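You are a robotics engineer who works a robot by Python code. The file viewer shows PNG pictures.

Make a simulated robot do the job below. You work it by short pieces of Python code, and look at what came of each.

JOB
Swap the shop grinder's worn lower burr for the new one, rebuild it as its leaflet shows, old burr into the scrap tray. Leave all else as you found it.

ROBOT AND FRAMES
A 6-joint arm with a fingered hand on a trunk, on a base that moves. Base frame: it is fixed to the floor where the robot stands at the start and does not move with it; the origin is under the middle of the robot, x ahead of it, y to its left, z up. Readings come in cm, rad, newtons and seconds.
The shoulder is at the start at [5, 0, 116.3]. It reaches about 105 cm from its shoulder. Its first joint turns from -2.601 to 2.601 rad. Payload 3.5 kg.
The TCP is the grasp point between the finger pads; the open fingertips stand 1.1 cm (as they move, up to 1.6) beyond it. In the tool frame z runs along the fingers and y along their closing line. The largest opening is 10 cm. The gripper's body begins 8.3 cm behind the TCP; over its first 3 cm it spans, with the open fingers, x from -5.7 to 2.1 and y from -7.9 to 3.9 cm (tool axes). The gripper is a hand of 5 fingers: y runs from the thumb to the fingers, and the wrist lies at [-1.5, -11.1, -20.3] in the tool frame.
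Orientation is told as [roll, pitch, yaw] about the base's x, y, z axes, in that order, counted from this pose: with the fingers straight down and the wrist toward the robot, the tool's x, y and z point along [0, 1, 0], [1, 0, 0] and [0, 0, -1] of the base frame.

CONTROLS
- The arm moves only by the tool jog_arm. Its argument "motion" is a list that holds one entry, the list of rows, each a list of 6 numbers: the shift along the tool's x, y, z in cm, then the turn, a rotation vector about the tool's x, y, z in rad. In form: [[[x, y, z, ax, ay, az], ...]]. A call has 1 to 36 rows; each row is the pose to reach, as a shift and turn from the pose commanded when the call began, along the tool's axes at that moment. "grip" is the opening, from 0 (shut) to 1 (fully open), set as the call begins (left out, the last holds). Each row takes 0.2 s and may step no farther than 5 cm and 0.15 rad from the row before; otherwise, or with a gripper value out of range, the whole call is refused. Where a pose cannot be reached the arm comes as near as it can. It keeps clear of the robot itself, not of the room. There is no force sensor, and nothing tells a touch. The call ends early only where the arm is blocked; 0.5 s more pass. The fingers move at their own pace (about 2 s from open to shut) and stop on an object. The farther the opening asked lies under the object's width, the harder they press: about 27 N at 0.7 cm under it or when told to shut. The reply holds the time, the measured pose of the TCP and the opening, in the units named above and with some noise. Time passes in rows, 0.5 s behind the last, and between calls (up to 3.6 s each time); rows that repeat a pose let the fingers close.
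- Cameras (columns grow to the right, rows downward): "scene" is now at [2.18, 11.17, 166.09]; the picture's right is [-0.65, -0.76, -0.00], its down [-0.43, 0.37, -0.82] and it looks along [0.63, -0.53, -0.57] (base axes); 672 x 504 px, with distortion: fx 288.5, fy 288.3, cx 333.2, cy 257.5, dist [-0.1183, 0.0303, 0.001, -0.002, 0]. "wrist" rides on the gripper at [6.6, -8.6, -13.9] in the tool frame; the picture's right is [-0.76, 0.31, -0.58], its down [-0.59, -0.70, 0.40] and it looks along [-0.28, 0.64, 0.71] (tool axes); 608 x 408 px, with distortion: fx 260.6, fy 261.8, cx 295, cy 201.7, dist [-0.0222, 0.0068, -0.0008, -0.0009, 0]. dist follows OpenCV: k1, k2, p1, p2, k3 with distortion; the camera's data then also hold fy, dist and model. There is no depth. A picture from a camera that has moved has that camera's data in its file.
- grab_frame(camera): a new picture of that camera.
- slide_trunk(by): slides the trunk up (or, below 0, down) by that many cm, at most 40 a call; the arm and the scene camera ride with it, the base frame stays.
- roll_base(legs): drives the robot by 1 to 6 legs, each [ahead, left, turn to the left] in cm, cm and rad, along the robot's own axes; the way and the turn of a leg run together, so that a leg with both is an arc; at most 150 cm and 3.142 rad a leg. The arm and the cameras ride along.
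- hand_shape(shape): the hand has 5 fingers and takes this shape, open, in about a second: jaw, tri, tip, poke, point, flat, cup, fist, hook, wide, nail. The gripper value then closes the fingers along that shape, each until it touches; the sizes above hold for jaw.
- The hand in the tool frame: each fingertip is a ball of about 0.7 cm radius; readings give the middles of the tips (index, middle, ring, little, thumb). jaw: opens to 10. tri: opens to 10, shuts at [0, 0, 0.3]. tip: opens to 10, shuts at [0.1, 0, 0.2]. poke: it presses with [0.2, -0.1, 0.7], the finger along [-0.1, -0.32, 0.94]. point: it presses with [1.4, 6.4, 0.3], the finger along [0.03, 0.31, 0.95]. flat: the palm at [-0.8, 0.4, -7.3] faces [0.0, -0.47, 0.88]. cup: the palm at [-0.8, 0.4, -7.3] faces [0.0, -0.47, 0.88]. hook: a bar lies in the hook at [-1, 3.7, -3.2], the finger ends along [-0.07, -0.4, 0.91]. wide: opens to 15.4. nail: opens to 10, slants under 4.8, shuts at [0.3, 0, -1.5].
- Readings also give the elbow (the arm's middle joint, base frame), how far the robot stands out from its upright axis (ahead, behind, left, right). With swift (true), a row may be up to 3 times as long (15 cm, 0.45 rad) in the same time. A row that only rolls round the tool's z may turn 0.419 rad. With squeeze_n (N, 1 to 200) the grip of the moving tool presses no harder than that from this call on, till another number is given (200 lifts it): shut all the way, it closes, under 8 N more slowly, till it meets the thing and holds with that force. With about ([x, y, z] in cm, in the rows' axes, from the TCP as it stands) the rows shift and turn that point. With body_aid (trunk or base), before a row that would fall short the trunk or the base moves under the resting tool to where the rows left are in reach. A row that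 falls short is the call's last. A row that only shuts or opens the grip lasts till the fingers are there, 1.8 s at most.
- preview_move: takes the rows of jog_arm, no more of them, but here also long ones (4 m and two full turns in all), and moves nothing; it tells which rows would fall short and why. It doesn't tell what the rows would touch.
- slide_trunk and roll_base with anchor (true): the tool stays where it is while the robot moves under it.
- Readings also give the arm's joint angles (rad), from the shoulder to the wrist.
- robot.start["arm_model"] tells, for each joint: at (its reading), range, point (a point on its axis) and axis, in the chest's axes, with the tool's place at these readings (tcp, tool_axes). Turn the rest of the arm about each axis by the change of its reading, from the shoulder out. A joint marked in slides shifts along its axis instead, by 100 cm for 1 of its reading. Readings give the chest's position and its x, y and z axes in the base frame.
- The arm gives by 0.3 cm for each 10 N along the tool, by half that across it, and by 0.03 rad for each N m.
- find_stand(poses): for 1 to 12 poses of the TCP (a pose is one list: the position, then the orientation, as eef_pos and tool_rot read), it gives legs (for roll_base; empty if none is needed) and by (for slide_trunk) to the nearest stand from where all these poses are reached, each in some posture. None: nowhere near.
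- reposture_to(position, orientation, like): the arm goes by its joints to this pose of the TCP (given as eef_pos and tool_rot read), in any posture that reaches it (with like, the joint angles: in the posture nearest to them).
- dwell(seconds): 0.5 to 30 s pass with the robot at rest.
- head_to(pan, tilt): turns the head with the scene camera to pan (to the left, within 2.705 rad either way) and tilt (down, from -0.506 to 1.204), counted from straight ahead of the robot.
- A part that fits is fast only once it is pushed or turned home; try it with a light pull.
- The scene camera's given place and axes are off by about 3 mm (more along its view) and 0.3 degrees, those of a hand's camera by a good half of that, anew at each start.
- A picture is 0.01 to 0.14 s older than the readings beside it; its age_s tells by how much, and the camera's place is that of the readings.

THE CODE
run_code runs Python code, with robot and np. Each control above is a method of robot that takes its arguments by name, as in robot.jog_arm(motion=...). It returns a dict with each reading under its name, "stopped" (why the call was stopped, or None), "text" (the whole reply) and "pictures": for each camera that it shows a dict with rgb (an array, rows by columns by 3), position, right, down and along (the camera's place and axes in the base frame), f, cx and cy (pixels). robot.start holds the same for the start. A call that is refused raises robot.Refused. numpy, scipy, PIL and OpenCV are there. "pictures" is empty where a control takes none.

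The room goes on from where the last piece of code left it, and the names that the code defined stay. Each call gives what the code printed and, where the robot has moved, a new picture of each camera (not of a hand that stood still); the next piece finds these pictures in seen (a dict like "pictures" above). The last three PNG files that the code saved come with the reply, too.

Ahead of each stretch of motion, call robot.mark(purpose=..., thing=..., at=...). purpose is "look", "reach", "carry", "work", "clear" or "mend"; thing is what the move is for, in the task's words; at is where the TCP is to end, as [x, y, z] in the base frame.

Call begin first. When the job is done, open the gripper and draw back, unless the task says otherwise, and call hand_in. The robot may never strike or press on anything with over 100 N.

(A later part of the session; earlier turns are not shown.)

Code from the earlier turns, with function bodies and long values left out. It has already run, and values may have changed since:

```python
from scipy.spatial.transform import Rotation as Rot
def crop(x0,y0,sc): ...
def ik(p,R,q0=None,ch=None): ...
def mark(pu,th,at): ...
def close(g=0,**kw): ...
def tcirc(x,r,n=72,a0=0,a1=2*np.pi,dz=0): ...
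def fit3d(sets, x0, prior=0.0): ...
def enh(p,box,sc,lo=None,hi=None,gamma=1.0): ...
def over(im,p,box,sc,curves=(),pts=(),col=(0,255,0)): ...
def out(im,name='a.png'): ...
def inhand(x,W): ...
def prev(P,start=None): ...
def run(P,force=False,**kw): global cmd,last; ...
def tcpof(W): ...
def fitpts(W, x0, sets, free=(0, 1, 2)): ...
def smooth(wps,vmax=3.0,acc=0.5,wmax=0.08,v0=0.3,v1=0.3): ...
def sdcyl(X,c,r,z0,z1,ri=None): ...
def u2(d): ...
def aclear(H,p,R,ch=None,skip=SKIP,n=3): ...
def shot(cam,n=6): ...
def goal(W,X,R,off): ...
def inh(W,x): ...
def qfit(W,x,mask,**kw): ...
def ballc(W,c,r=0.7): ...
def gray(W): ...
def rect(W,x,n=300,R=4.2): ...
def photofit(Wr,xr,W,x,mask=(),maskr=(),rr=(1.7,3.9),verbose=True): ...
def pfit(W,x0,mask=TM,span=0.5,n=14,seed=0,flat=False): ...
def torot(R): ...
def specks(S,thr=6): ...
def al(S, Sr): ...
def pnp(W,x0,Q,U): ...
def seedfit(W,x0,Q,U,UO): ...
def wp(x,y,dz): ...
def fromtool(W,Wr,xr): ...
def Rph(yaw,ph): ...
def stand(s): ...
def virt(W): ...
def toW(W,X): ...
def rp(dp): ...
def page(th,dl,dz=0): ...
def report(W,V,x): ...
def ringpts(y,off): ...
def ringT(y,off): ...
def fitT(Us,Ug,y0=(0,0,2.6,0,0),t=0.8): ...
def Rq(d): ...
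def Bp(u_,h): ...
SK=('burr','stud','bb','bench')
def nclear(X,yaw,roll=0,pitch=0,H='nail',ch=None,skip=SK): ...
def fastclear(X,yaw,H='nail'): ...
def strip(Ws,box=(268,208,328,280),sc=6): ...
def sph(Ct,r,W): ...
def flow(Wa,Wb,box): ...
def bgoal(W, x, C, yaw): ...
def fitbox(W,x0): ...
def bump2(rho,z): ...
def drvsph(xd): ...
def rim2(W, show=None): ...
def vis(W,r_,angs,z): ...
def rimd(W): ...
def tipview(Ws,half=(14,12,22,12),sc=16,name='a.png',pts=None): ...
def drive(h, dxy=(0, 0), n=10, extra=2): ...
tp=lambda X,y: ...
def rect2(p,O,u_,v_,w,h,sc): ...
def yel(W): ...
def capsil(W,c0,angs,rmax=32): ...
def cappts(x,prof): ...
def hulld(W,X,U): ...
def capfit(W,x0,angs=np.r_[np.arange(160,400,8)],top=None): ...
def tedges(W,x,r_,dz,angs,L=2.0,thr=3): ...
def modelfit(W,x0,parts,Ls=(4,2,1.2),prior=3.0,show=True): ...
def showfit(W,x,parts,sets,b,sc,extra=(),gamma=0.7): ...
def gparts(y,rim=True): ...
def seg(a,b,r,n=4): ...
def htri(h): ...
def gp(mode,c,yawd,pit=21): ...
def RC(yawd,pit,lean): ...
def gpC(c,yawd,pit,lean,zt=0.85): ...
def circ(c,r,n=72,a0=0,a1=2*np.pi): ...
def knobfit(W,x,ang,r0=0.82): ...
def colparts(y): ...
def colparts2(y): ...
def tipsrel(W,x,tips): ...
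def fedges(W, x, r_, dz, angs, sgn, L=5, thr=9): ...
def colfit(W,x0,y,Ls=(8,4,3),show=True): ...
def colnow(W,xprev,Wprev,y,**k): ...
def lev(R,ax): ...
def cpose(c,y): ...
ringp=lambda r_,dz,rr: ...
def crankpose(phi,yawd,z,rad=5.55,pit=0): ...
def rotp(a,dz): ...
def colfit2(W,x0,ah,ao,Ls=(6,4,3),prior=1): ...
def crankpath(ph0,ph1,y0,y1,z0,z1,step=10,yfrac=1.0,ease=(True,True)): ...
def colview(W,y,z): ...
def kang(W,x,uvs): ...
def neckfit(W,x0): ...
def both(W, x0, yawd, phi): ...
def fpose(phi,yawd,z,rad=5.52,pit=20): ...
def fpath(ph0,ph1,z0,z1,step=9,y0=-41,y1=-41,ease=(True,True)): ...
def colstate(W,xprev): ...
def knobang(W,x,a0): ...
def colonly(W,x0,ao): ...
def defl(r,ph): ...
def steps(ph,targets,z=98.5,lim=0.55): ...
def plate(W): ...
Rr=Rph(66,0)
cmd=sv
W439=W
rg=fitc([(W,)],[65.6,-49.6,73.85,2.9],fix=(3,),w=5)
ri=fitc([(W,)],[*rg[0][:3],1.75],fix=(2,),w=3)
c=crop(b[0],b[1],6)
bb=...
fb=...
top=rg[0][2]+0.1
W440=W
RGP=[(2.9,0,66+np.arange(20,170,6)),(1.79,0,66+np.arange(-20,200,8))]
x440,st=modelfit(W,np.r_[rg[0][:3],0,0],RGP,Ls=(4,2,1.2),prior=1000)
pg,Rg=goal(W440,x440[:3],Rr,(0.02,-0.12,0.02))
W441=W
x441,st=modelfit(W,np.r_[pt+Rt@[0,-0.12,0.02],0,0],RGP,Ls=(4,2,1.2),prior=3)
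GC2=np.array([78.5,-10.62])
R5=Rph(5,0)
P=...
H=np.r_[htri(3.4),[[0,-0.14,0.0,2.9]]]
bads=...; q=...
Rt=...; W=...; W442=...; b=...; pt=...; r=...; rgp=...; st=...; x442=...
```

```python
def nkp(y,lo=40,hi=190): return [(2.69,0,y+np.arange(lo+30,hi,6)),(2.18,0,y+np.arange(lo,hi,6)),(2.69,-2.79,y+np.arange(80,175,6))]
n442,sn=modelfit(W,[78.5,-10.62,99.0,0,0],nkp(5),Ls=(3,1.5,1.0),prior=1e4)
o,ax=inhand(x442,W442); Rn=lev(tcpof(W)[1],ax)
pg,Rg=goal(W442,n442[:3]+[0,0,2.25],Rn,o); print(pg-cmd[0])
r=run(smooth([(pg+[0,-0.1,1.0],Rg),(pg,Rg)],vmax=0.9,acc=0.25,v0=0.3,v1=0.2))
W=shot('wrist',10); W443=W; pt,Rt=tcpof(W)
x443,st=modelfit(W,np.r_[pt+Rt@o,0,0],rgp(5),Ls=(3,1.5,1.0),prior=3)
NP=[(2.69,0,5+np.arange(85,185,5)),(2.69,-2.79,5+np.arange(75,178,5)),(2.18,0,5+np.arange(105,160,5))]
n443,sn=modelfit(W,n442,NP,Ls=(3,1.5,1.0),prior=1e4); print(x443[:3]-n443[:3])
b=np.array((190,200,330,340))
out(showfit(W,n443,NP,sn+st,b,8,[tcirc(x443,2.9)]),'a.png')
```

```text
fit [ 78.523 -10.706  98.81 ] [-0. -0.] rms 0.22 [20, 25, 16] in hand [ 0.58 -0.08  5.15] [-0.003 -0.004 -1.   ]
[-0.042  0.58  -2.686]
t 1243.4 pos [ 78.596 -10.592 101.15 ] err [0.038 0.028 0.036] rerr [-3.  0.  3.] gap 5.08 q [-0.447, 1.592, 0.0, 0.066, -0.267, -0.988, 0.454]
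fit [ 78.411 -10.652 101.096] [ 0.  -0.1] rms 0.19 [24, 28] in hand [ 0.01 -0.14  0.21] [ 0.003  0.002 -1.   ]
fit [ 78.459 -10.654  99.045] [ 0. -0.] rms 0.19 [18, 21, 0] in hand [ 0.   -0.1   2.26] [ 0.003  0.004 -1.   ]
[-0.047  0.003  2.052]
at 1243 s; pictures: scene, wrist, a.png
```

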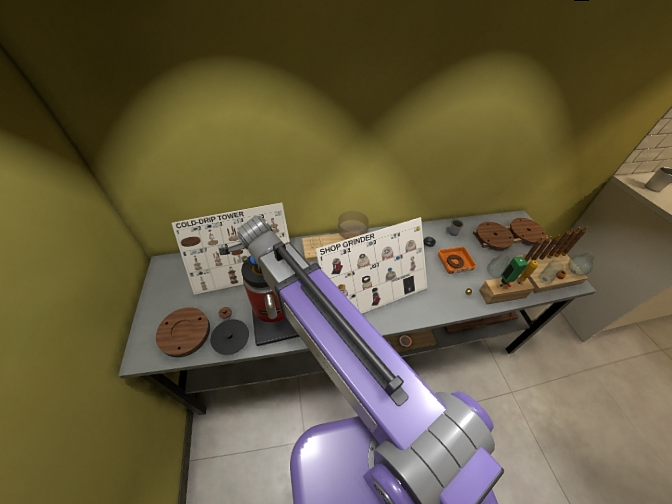

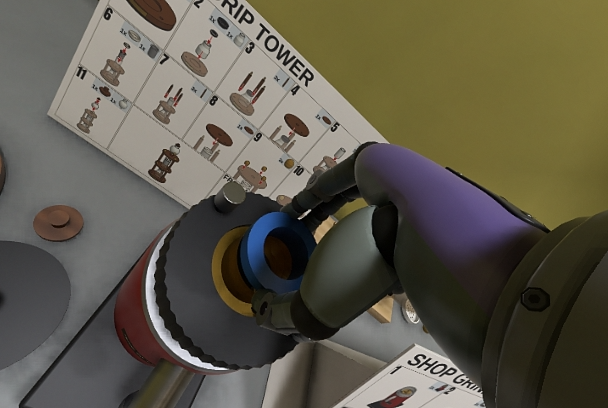

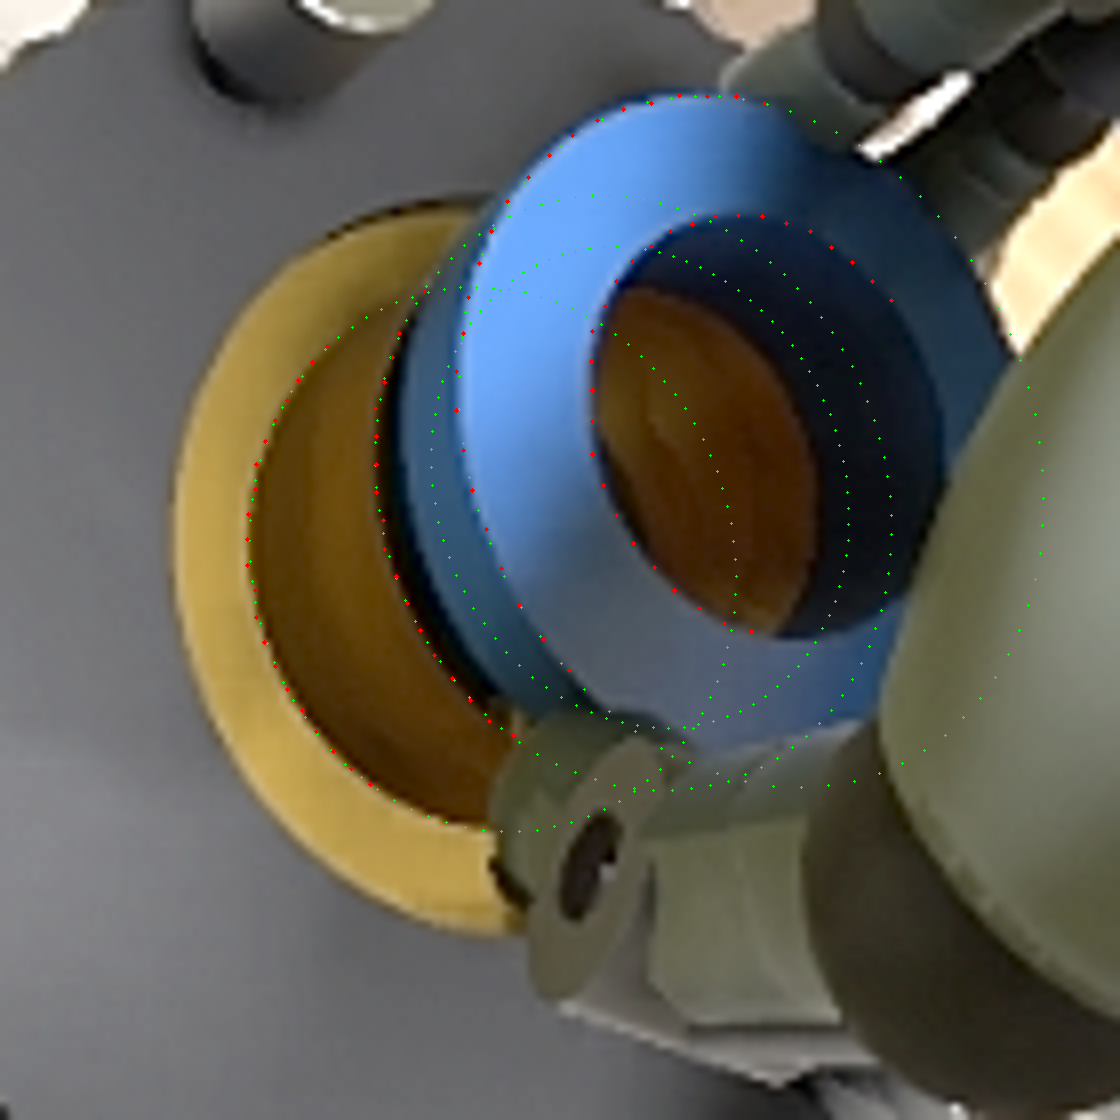

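```python
pp=cmd[0]+[0.03,0,0]; RR=cmd[1].copy()
mark('work','blue ring',pp-[0,0,1.7])
r=run([(pp-[0,0,z],RR) for z in (0.15,0.35,0.55,0.8,1.0,1.2,1.35)]); print(r['fingertips'])
def ringstate(W,o,nprev):
    pt,Rt=tcpof(W)
    x,st=modelfit(W,np.r_[pt+Rt@o,0,0],rgp(5),Ls=(3,1.5,1.0),prior=3)
    NP=[(2.69,-2.79,5+np.arange(85,175,4)),(3.55,-2.0,5+np.arange(55,185,4))]
    n,sn=modelfit(W,nprev,NP,Ls=(3,1.5,1.0),prior=1e4); print('ring-neck',x[:3]-n[:3])
    return x,n,st+sn
W=shot('wrist',10); W444=W
x444,n444,st=ringstate(W,o,n443); ringstate(W443,o,n443)
out(np.hstack([enh(W443,b,5.5,gamma=0.7),showfit(W,x444,rgp(5),st,b,5.5)]),'a.png')
```

```text
t 1245.0 pos [ 78.563 -10.518  99.93 ] err [-0.025  0.102  0.166] rerr [-3. -2.  3.] gap 5.08 q [-0.449, 1.567, 0.0, 0.068, -0.272, -0.965, 0.463]
[[0.83, 3.1, 0.48], [-0.89, 3.13, 0.44], [-2.31, -1.9, -5.53], [-3.16, -1.65, -6.22], [-0.15, -3.52, 0.25]]
fit [ 78.509 -10.677 100.033] [-0.2  0.5] rms 0.24 [24, 27] in hand [-0.04 -0.19  0.07] [ 0.003  0.013 -1.   ]
fit [ 78.259 -10.673  99.289] [-0. -0.] rms 0.51 [10, 30] in hand [-0.02 -0.45  0.82] [ 0.001  0.005 -1.   ]
ring-neck [ 0.249 -0.004  0.744]
fit [ 78.411 -10.652 101.096] [ 0.  -0.1] rms 0.19 [24, 28] in hand [ 0.01 -0.14  0.21] [ 0.003  0.002 -1.   ]
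fit [ 78.21  -10.617  99.256] [-0. -0.] rms 0.48 [11, 31] in hand [ 0.06 -0.34  2.05] [ 0.003  0.004 -1.   ]
ring-neck [ 0.201 -0.035  1.841]
at 1245 s; pictures: scene, wrist, a.png
```

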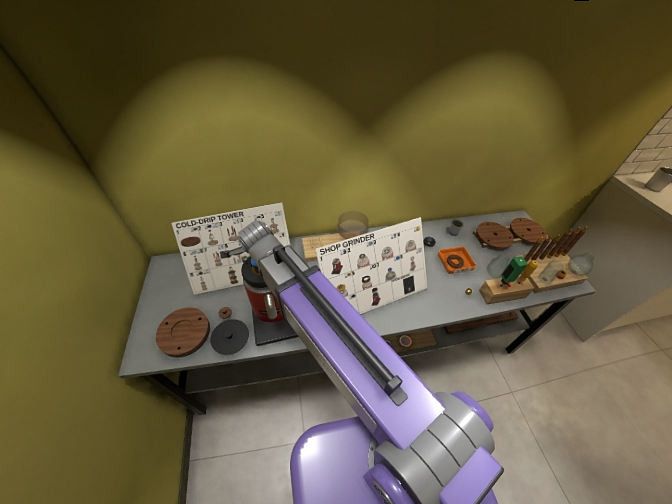

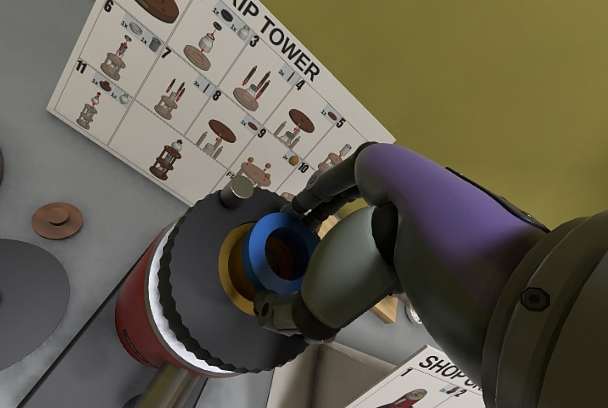

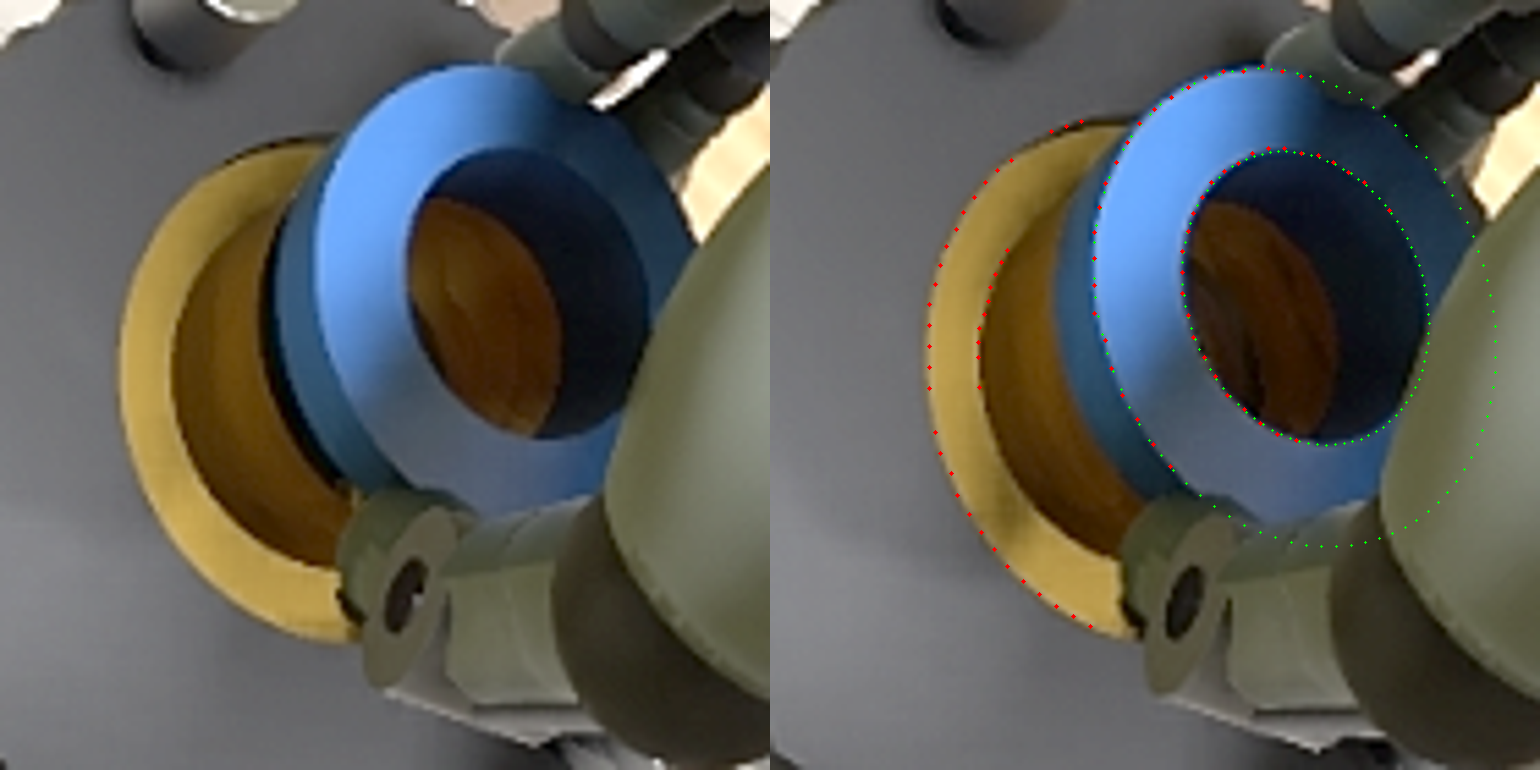

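```python
r=run([(pp-[0,0,z],RR) for z in (1.45,1.6,1.75,1.9,2.0)],squeeze_n=20); print(r['fingertips'])
W=shot('wrist',10); W445=W
x445,n445,st=ringstate(W,inhand(x444,W444)[0],n443)
out(np.hstack([enh(W444,b,5.5,gamma=0.7),showfit(W,x445,rgp(5),st,b,5.5)]),'a.png')
```

```text
t 1246.3 pos [ 78.462 -10.6   100.1  ] err [-0.126  0.019  0.986] rerr [-1. -7.  2.] gap 4.07 q [-0.449, 1.566, 0.0, 0.066, -0.274, -0.958, 0.466]
[[1.04, 2.78, 0.4], [-1.02, 2.8, 0.44], [-2.31, -1.9, -5.53], [-3.21, -1.74, -6.18], [-0.12, -3.03, 0.17]]
fit [ 78.549 -10.578 100.112] [0.7 1.2] rms 0.26 [24, 24] in hand [-0.03 -0.06  0.  ] [-0.01   0.034 -0.999]
fit [ 78.264 -10.574  99.225] [-0. -0.] rms 0.45 [9, 31] in hand [-0.   -0.36  0.88] [ 0.004  0.014 -1.   ]
ring-neck [ 0.285 -0.004  0.887]
at 1248 s; pictures: scene, wrist, a.png
```

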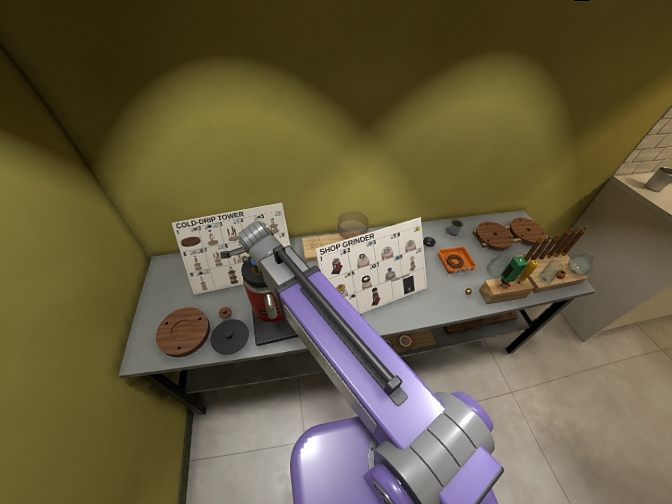

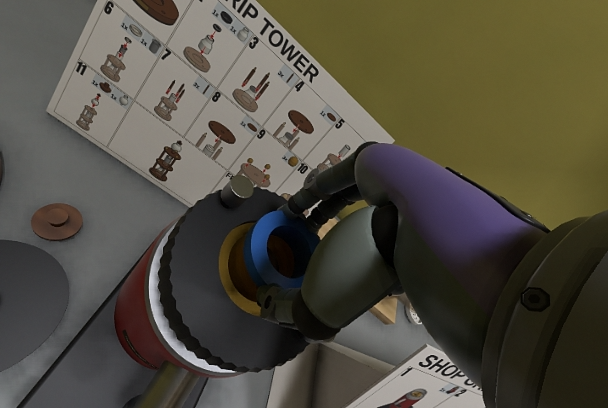

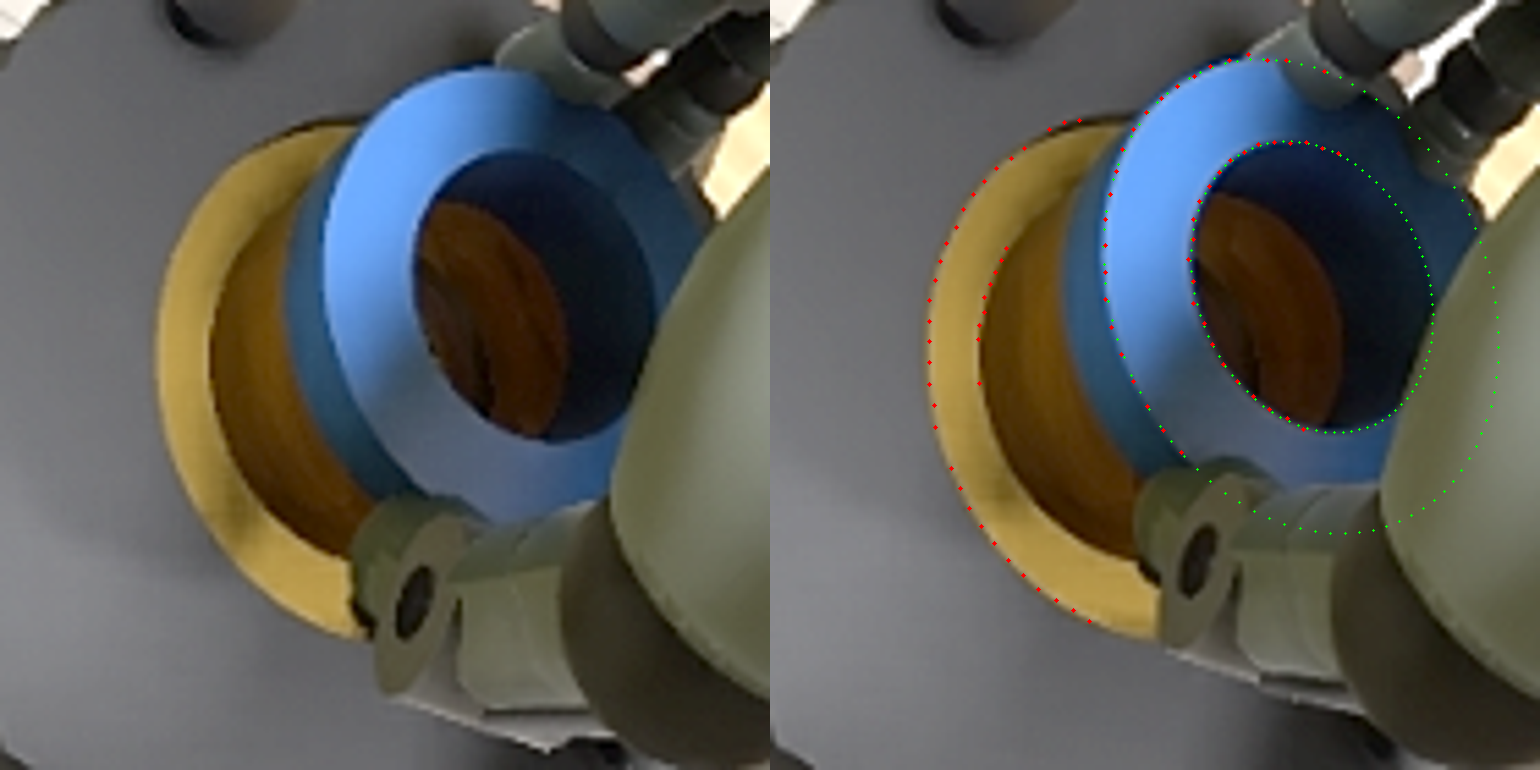

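```python
pc=np.array([pp[0]-0.03,pp[1],0])
r=run([(pc+[0,0,z],RR) for z in (99.55,99.85,99.95,100.2,100.9,101.7)],grip=0.68,squeeze_n=200)
W=shot('wrist',10); W446=W; pt,Rt=tcpof(W)
x446,n446,st=ringstate(W,Rt.T@(x444[:3]-pt),n443); print(r['fingertips'])
out(showfit(W,x446,rgp(5),st,b,7),'a.png')
```

```text
t 1252.9 pos [ 78.694 -10.574 101.71 ] err [0.136 0.046 0.01 ] rerr [-3. -1.  5.] gap 6.96 q [-0.449, 1.602, 0.0, 0.068, -0.265, -0.998, 0.452]
fit [ 77.939 -10.461 100.861] [5.9 5. ] rms 0.48 [12, 11] in hand [ 0.24 -0.79  1.  ] [-0.107  0.083 -0.991]
fit [ 78.331 -10.678  99.275] [-0. -0.] rms 0.42 [8, 29] in hand [-0.02 -0.43  2.59] [ 0.003  0.006 -1.   ]
ring-neck [-0.391  0.217  1.586]
[[0.93, 4.11, 0.4], [-0.93, 4.14, 0.42], [-2.4, -1.7, -4.09], [-3.32, -1.67, -4.84], [-0.06, -4.18, 0.27]]
at 1253 s; pictures: scene, wrist, a.png
```

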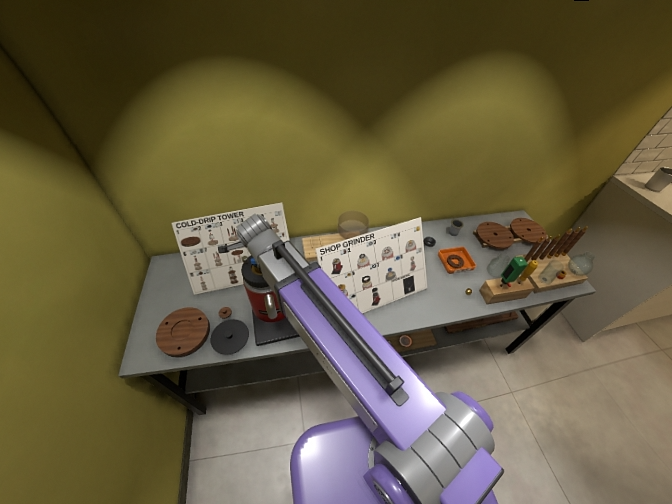

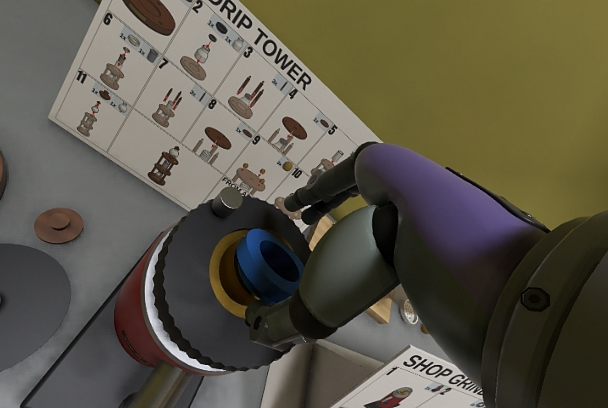

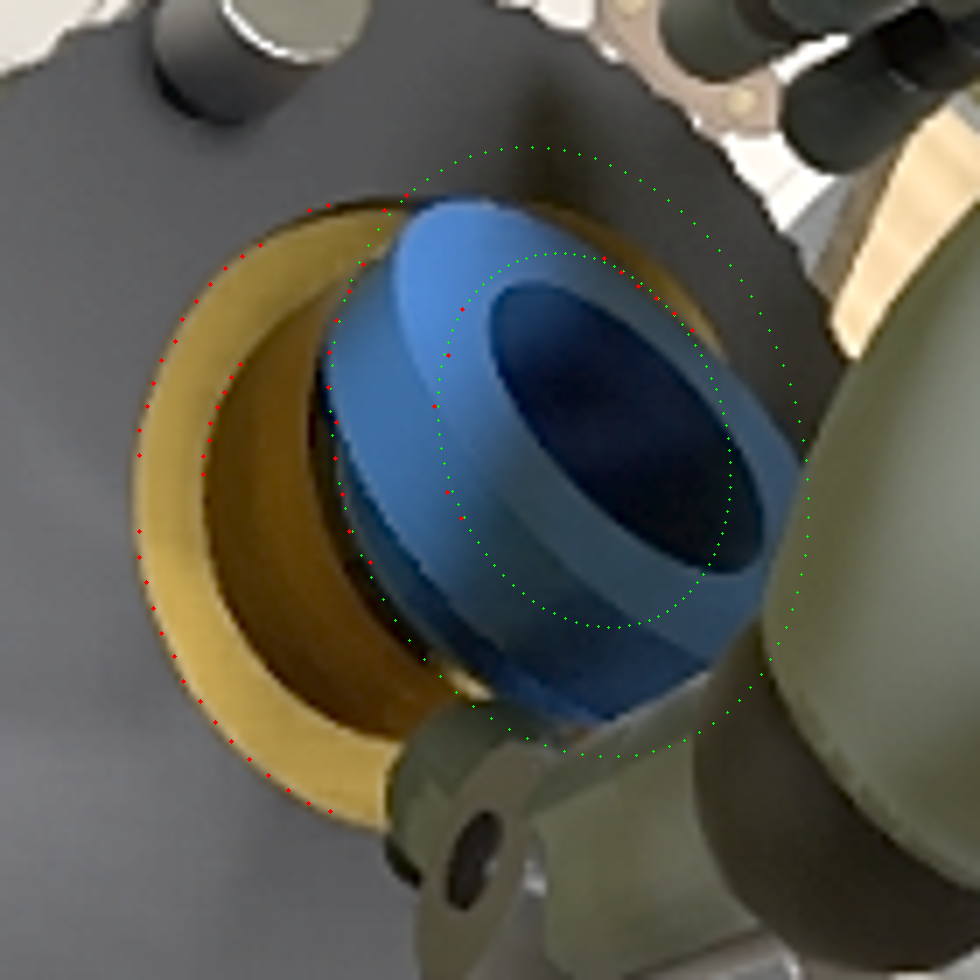

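```python
c=crop(190,200,7)
to=[c(*q) for q in[(450,198),(410,222),(394,280),(405,350),(440,430),(500,520),(570,590),(640,640),(700,668),(520,208),(600,255),(680,325),(760,410)]]
ti=[c(*q) for q in[(535,282),(500,296),(490,335),(510,400),(560,470),(630,535),(700,570),(745,568),(763,530),(745,460),(690,385),(610,312)]]
fb=[c(*q) for q in[(327,370),(338,430),(375,515),(440,600),(520,670),(600,715)]]
x446,m=fit3d([(W,to,2.9,0),(W,ti,1.79,0),(W,fb,2.9,-0.9)],[78,-10.6,100.8,0.1,0.4]); print(x446[:3],np.degrees(x446[3:]),m)
NP=[(2.69,0,5+np.arange(105,165,4)),(2.69,-2.79,5+np.arange(85,175,4))]
n446,sn=modelfit(W,[78.5,-10.68,99.05,0,0],NP,Ls=(2,1.0),prior=1e4); print(x446[:3]-n446[:3])
M=Rot.from_rotvec([x446[3],x446[4],0]).as_matrix(); print('axis',M[:,2])
for dz,r_ in ((-0.9,2.9),(-1.9,2.1)):
    X=tcirc(x446,r_,8+1,dz=dz)[:-1]-n446[:3]; print(dz,[(round(np.hypot(*v[:2]),2),round(v[2],2)) for v in X])
out(over(enh(W,b,7,gamma=0.7),W,b,7,[tcirc(x446,2.9),tcirc(x446,1.79),tcirc(x446,2.9,dz=-0.9),tcirc(x446,2.1,dz=-1.9)]),'a.png')
S=shot('scene',10); out(enh(S,(235,240,295,300),12,gamma=0.7),'b.png'); print(r['text'])
```

```text
[ 78.284 -10.749 100.814] [-0.959 32.031] 0.57
fit [ 78.599 -10.752  98.991] [0. 0.] rms 0.18 [14, 23] in hand [-0.12 -0.17  2.87] [ 0.003  0.006 -1.   ]
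[-0.315  0.003  1.823]
axis [0.53  0.016 0.848]
-0.9 [(np.float64(1.67), np.float64(-0.48)), (np.float64(2.24), np.float64(-0.06)), (np.float64(3.0), np.float64(1.01)), (np.float64(3.26), np.float64(2.12)), (np.float64(3.25), np.float64(2.6)), (np.float64(3.25), np.float64(2.18)), (np.float64(3.01), np.float64(1.11)), (np.float64(2.28), np.float64(0.01))]
-1.9 [(np.float64(0.46), np.float64(-0.9)), (np.float64(1.45), np.float64(-0.6)), (np.float64(2.46), np.float64(0.18)), (np.float64(2.97), np.float64(0.98)), (np.float64(3.1), np.float64(1.33)), (np.float64(2.98), np.float64(1.02)), (np.float64(2.5), np.float64(0.25)), (np.float64(1.52), np.float64(-0.55))]
t: 1252.9
eef_pos: [72.45, -32.49, 101.71]
tool_rot: [0.002, -0.008, -0.196]
finger_gap: 6.96
shape: tri
fingertips: [[0.93, 4.11, 0.4], [-0.93, 4.14, 0.42], [-2.4, -1.7, -4.09], [-3.32, -1.67, -4.84], [-0.06, -4.18, 0.27]]
joint angles: [-0.449, 1.602, 0.0, 0.068, -0.265, -0.998, 0.452]
elbow: [51.37, -33.79, 121.6]
joints allow a turn about the tool's z of: [1.745, -2.443]
trunk travel left (down, up): [-69.9, 1.1]
robot x, y, heading: [2.32, -40.04, -0.265]
stands out: [72.3, 31.7, 33.8, 31.0]
chest position: [2.51, -40.22, 120.32]
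chest axes: [[0.9639, -0.2662, -0.0006], [0.2662, 0.9639, -0.0012], [0.0009, 0.001, 1.0]]
head pan, tilt: [-0.202, 0.848]
at 1253 s; pictures: a.png, b.png
```

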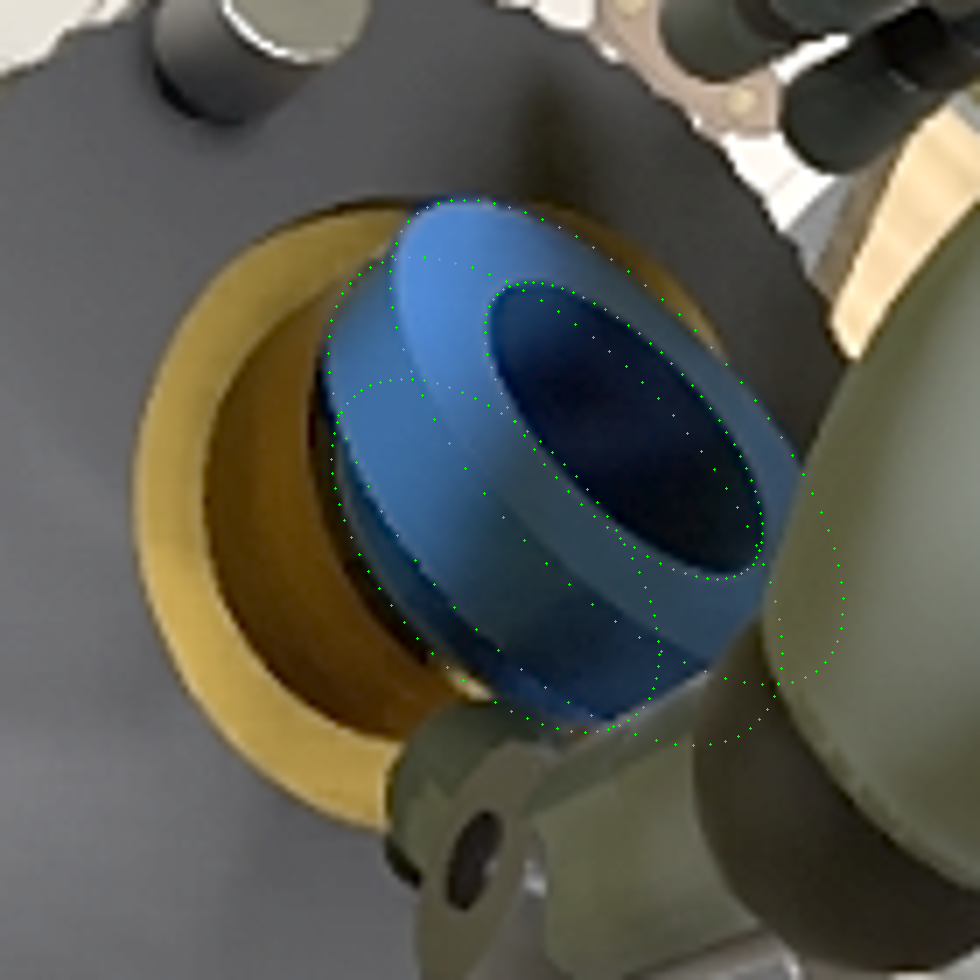

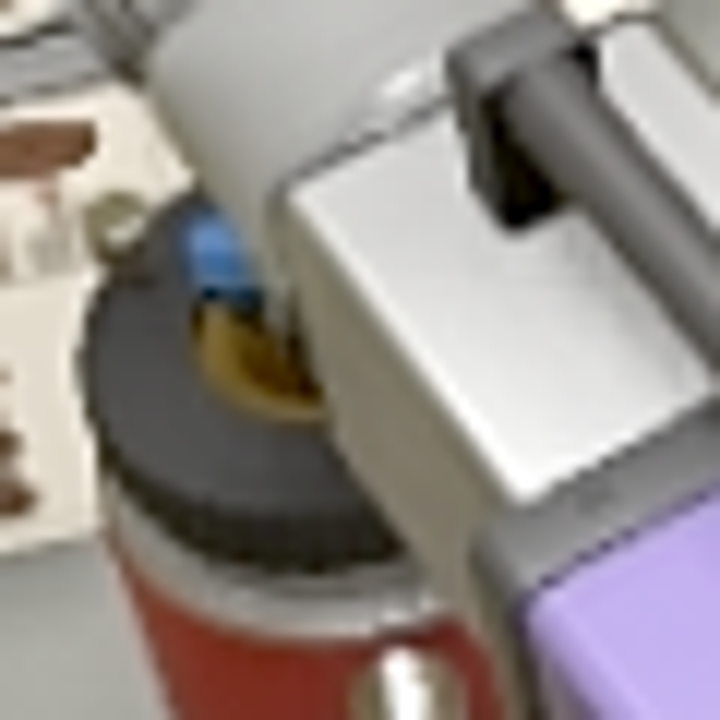

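```python
p0=cmd[0].copy()
mark('mend','blue ring',p0+[-1.1,0,0])
r=run([(p0+[-d,-0.09*d,0],RR) for d in (0.15,0.35,0.6,0.85,1.1)])
W=shot('wrist',10); W447=W
out(np.hstack([enh(W446,b,5.5,gamma=0.7),enh(W,b,5.5,gamma=0.7)]),'a.png')
```

```text
t 1254.3 pos [ 77.419 -10.67  101.7  ] err [-0.039  0.049  0.   ] rerr [-3. -1.  5.] gap 6.96 q [-0.457, 1.602, 0.0, 0.056, -0.272, -1.0, 0.463]
at 1254 s; pictures: scene, wrist, a.png
```

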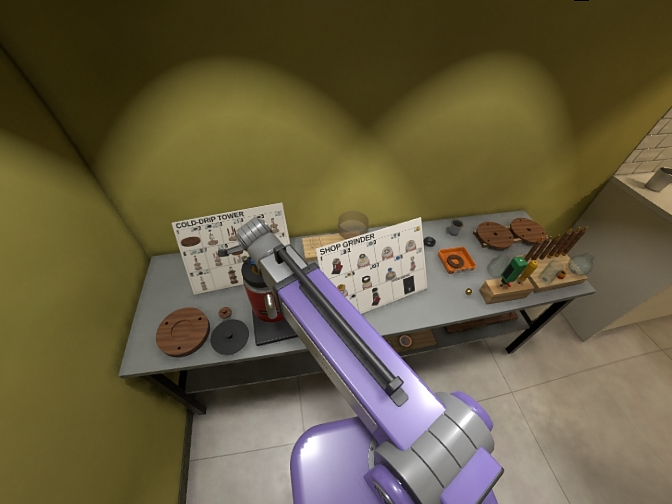

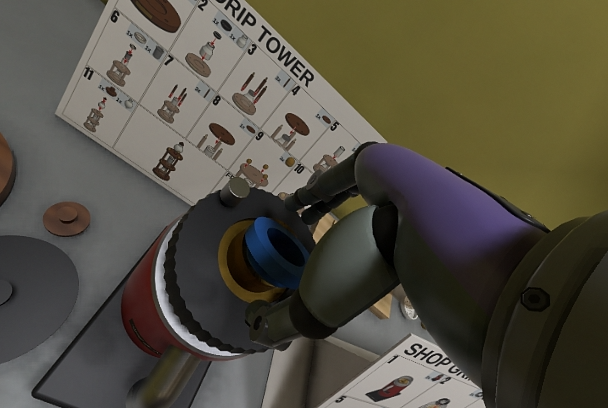

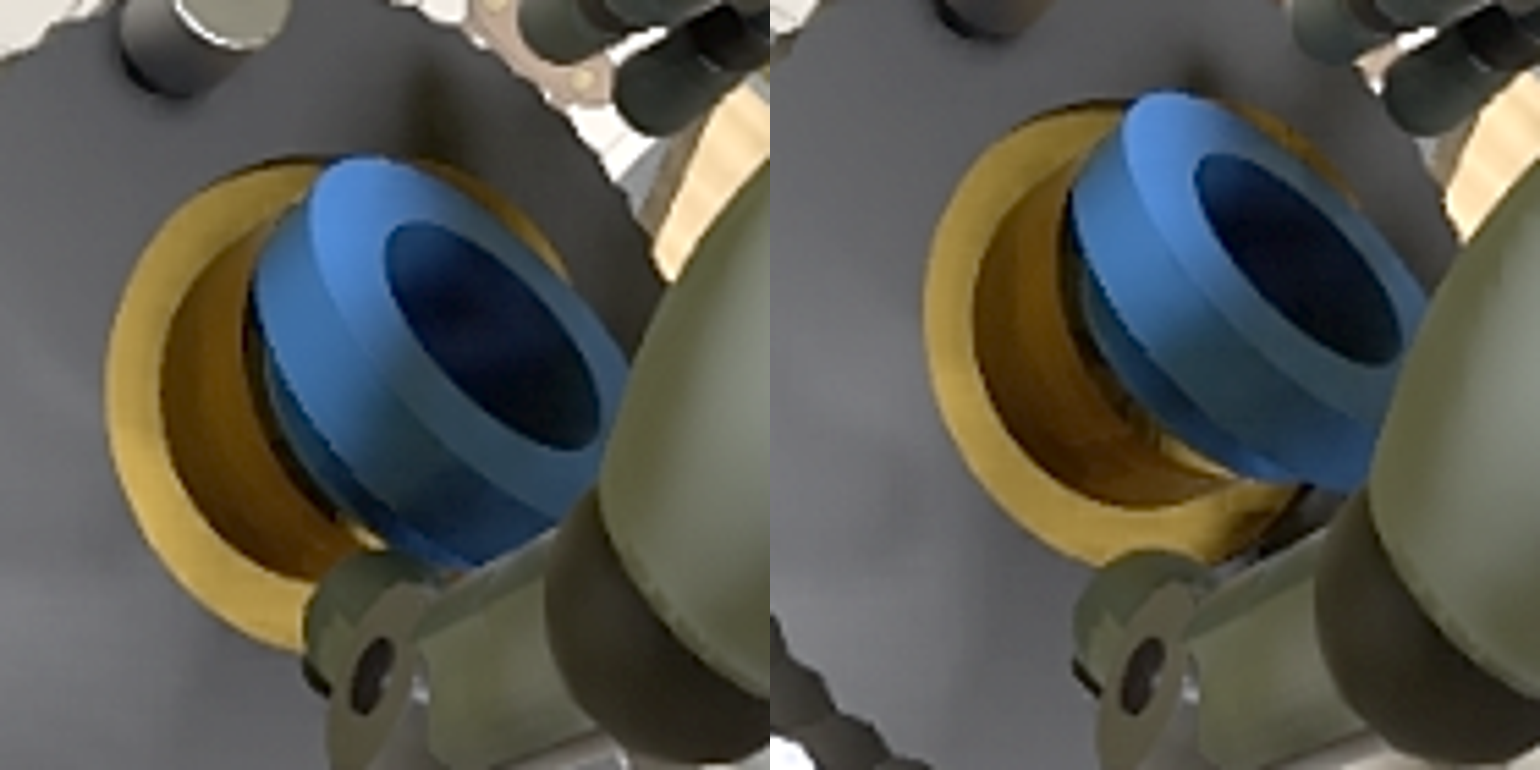

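```python
RP3=[(2.9,0,np.arange(20,190,6)),(1.79,0,np.arange(0,360,10))]
x447,st=modelfit(W447,x446,RP3,Ls=(2.5,1.5,1.0),prior=0.5)
n447,sn=modelfit(W447,n446,NP,Ls=(2,1.0),prior=1e4); print(x447[:3]-n447[:3])
M=Rot.from_rotvec([x447[3],x447[4],0]).as_matrix(); axr=M[:,2]; Cm=x447[:3]-0.45*axr
def ringgrip(yawd,tilt):
    v=np.array([x447[3],x447[4],0]); v=v/np.linalg.norm(v)*np.radians(tilt)
    R=Rot.from_rotvec(v).as_matrix()@Rph(yawd,0); return goal(W447,Cm,R,(0,-0.12,0.47))
for y in (85,90,95):
    for t in (20,24,28,32):
        p,R=ringgrip(y,t); q,bad=ik(p,R,[-0.25,1.58,0,0.25,0.4,-1.8,-1.0]); print(y,t,q.round(2),bad,aclear(htri(4.6),p,R,skip=SK+('ring','rim','body'),n=1))
out(showfit(W447,x447,RP3,st,b,6),'a.png')
```

```text
fit [ 78.311 -10.673 100.827] [-1.4 33.3] rms 0.22 [29, 36] in hand [-0.14  0.72  1.  ] [-0.027  0.555 -0.832]
fit [ 78.628 -10.662  98.918] [ 0. -0.] rms 0.18 [15, 23] in hand [-0.16  1.03  2.91] [ 0.001  0.007 -1.   ]
[-0.318 -0.011  1.909]
85 20 [-0.22  1.56  0.    0.21  0.68 -1.64 -1.11] [] [(10.2, 'spout', [1.0, 5.0, 0.0])]
85 24 [-0.21  1.56  0.    0.22  0.7  -1.69 -1.07] [] [(10.2, 'spout', [1.0, 5.0, 0.0])]
85 28 [-0.21  1.55  0.    0.23  0.72 -1.74 -1.03] [] [(10.2, 'spout', [1.0, 5.0, 0.0])]
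85 32 [-0.21  1.54  0.    0.24  0.74 -1.79 -1.  ] [] [(10.2, 'spout', [1.0, 5.0, 0.0])]
90 20 [-0.21  1.56  0.    0.21  0.7  -1.69 -1.18] [] [(10.1, 'spout', [1.0, 5.0, 0.0])]
90 24 [-0.21  1.55  0.    0.23  0.72 -1.74 -1.14] [] [(10.1, 'spout', [1.0, 5.0, 0.0])]
90 28 [-0.21  1.54  0.    0.24  0.74 -1.78 -1.1 ] [] [(10.2, 'spout', [1.0, 5.0, 0.0])]
90 32 [-0.2   1.53  0.    0.25  0.76 -1.83 -1.07] [] [(10.2, 'spout', [1.0, 5.0, 0.0])]
95 20 [-0.21  1.55  0.    0.22  0.72 -1.73 -1.25] [] [(10.0, 'spout', [1.0, 5.0, 0.0])]
95 24 [-0.21  1.55  0.    0.24  0.74 -1.78 -1.21] [] [(10.1, 'spout', [1.0, 5.0, 0.0])]
95 28 [-0.21  1.54  0.    0.25  0.76 -1.83 -1.17] [] [(10.2, 'spout', [1.0, 5.0, 0.0])]
95 32 [-0.2   1.52  0.    0.26  0.79 -1.87 -1.13] [] [(10.2, 'spout', [1.0, 5.0, 0.0])]
at 1254 s; pictures: a.png
```

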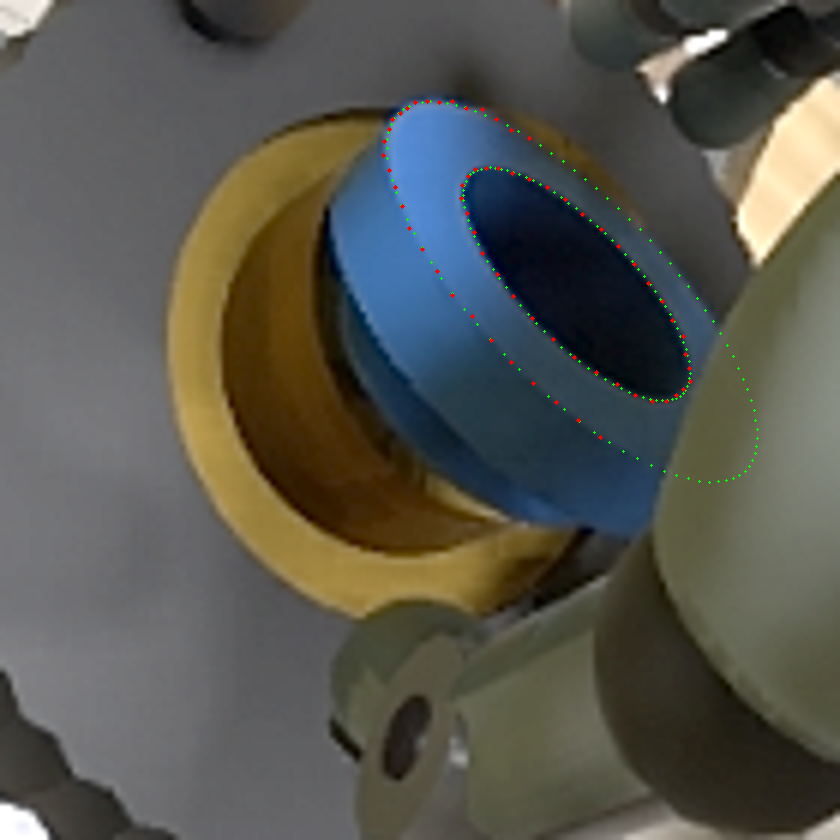

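```python
pg,Rg=ringgrip(88,32)
off=tcpof(W447)[0]-cmd[0]; Nn=n447[:3]-off; Xr=x447[:3]-off
def sdloc(X):
    Y=(X-Xr)@M; d1=np.hypot(np.maximum(np.hypot(Y[:,0],Y[:,1])-2.9,0),np.maximum(np.abs(Y[:,2]+0.95)-0.95,0))
    d2=sdcyl(X,Nn[:2],2.7,90,Nn[2]); d3=np.minimum(*[sdcyl(X,Nn[:2]+5.52*u2(a)[:2],0.85,90,Nn[2]+0.55) for a in (66,-114)])
    return np.c_[d1,d2,d3]
P=smooth([(cmd[0]+[0.3,0,1.0],Rph(22,0)),(pg+axr*2.4,ringgrip(60,18)[1]),(pg+axr*1.2,Rg)],vmax=1.2,acc=0.3,wmax=0.12,v0=0.4,v1=0.3)
H=htri(4.8); q=None
for i,(p,R) in enumerate(P):
    q,bad=ik(p,R,q); X=p+H[:,:3]@R.T; print(i,bad,(sdloc(X)-H[:,3:]).min(0).round(1),end=' | ')
X=pg+H[:,:3]@Rg.T; print((sdloc(X)-H[:,3:]).min(0).round(1))
```

```text
0 [] [1.4 2.2 2.8] | 1 [] [1.4 2.5 2.8] | 2 [] [1.5 2.9 2.7] | 3 [] [1.5 2.9 2.5] | 4 [] [1.4 2.9 2.2] | 5 [] [1.2 2.9 2. ] | 6 [] [1.1 2.9 1.8] | 7 [] [1.  3.  1.7] | 8 [] [1.1 3.  1.6] | 9 [] [1.3 3.  1.5] | 10 [] [1.4 2.9 1.2] | 11 [] [1.4 2.7 1. ] | 12 [] [1.3 2.5 0.9] | 13 [] [1.2 2.4 0.7] | 14 [] [1.1 2.3 0.7] | 15 [] [1.1 2.2 0.7] | [1.  1.6 0.4]
at 1254 s; pictures: none, as the robot has not moved
```

```python
mark('mend','blue ring',pg)
r=run(P,grip=0.79); print(r['fingertips'])
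W=shot('wrist',10); W448=W
x448,st=modelfit(W,x447,rgp(88),Ls=(5,2,1.0),prior=0.5)
b=np.array((200,190,350,340))
out(showfit(W,x448,rgp(88),st,b,6),'a.png')
```

```text
Traceback (most recent call last):
  File "code761", line 2, in <module>
    r=run(P,grip=0.79); print(r['fingertips'])
  File "code47", line 14, in run
    if not ok: raise Exception(t)
               ^^^^^^^^^^^^^^^^^^
Exception: would fall short: row 15, 16 (row 15: the arm would meet the robot's body; short by 0.3 cm and 0.087 rad; no clear posture reaches the last pose from here; it does with the base 7.1 cm ahead and -7.1 to the left; it does with the tool turned by [0.419, -0.14, -0.279] rad about the base axes; with body_aid the robot looks for a place from which the rows are in reach)
fingertips at the last pose, as now bent (base frame): [[72.9, -28.4, 101.7], [74.4, -28.9, 100.8], [76.1, -35.4, 104.0], [77.2, -35.7, 104.1], [71.1, -36.6, 101.6]]
at 1254 s; pictures: scene, wrist
```

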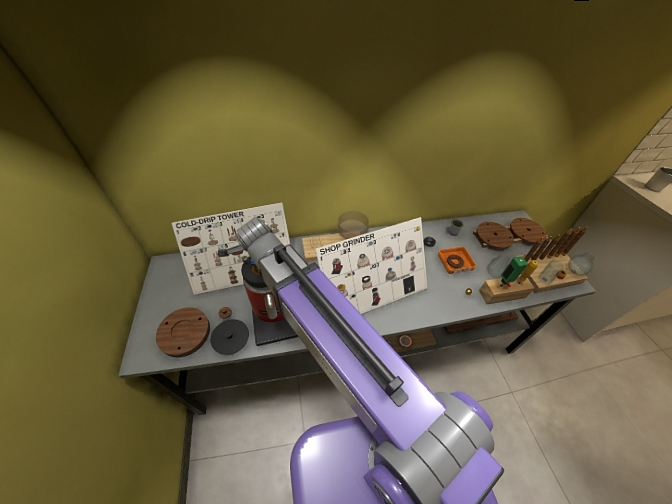

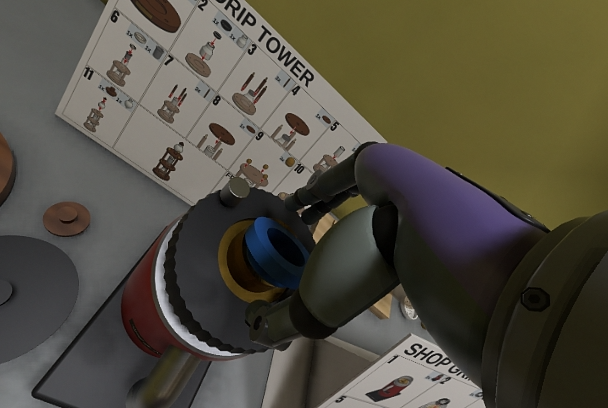

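```python
def mkp(y,t):
    pg,Rg=ringgrip(y,t)
    P=smooth([(cmd[0]+[0.3,0,1.0],Rph(22,0)),(pg+axr*2.4,ringgrip(60,t*0.55)[1]),(pg+axr*1.2,Rg)],vmax=1.2,acc=0.3,wmax=0.12,v0=0.4,v1=0.3)
    return pg,Rg,P
for y,t in ((88,28),(88,25),(88,22),(82,28),(82,25)):
    pg,Rg,P=mkp(y,t); ok,tx=prev(P+[(pg,Rg),(pg+[0,0,1.5],Rg),(pg+[0,0,3],Rg)]); print(y,t,ok,tx[:90])
```

```text
88 28 False would fall short: row 14, 15, 16, 17, 18 (row 14: the arm would meet the robot's body; sho
88 25 False would fall short: row 14, 15, 16, 17, 18 (row 14: the arm would meet the robot's body; sho
88 22 False would fall short: row 14, 15, 16, 17, 18 (row 14: the arm would meet the robot's body; sho
82 28 False would fall short: row 16, 17, 18 (row 16: the arm would meet the robot's body; short by 1.
82 25 False would fall short: row 15, 16, 17 (row 15: the arm would meet the robot's body; short by 0.
at 1254 s; pictures: scene, wrist
```

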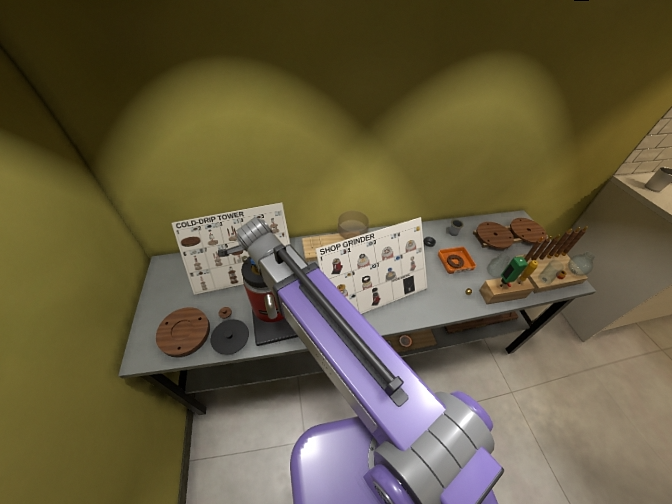

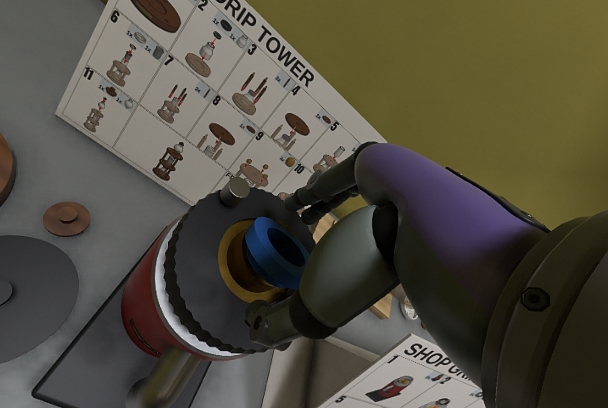

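```python
for y,t in ((80,30),(80,26),(78,30),(78,26),(76,30),(74,30),(80,20),(84,14)):
    pg,Rg,P=mkp(y,t); ok,tx=prev(P+[(pg,Rg),(pg+[0,0,1.5],Rg),(pg+[0,0,3],Rg)])
    o_=[]
    for h in (4.1,3.25):
        X=pg+np.array([[0.88,h,0.5],[-0.88,h,0.5],[0,-h-0.2,0.4]])@Rg.T; o_.append((sdloc(X)[:,1:]-0.72).min(0).round(2))
    print(y,t,ok,o_,((X-Xr)@M)[:,2].round(2))
```

```text
80 30 True [array([0.77, 0.23]), array([0.17, 0.91])] [-0.47 -0.37 -0.44]
80 26 True [array([0.84, 0.2 ]), array([0.25, 0.89])] [-0.48 -0.26 -0.49]
78 30 True [array([0.72, 0.17]), array([0.1 , 0.89])] [-0.46 -0.37 -0.45]
78 26 True [array([0.78, 0.13]), array([0.2 , 0.87])] [-0.46 -0.25 -0.5 ]
76 30 True [array([0.66, 0.13]), array([0.04, 0.88])] [-0.45 -0.36 -0.45]
74 30 True [array([0.61, 0.1 ]), array([-0.02,  0.88])] [-0.45 -0.35 -0.46]
80 20 True [array([0.94, 0.2 ]), array([0.39, 0.88])] [-0.49 -0.1  -0.57]
84 14 False [array([1.13, 0.41]), array([0.61, 0.98])] [-0.58 -0.01 -0.56]
at 1254 s; pictures: scene, wrist
```

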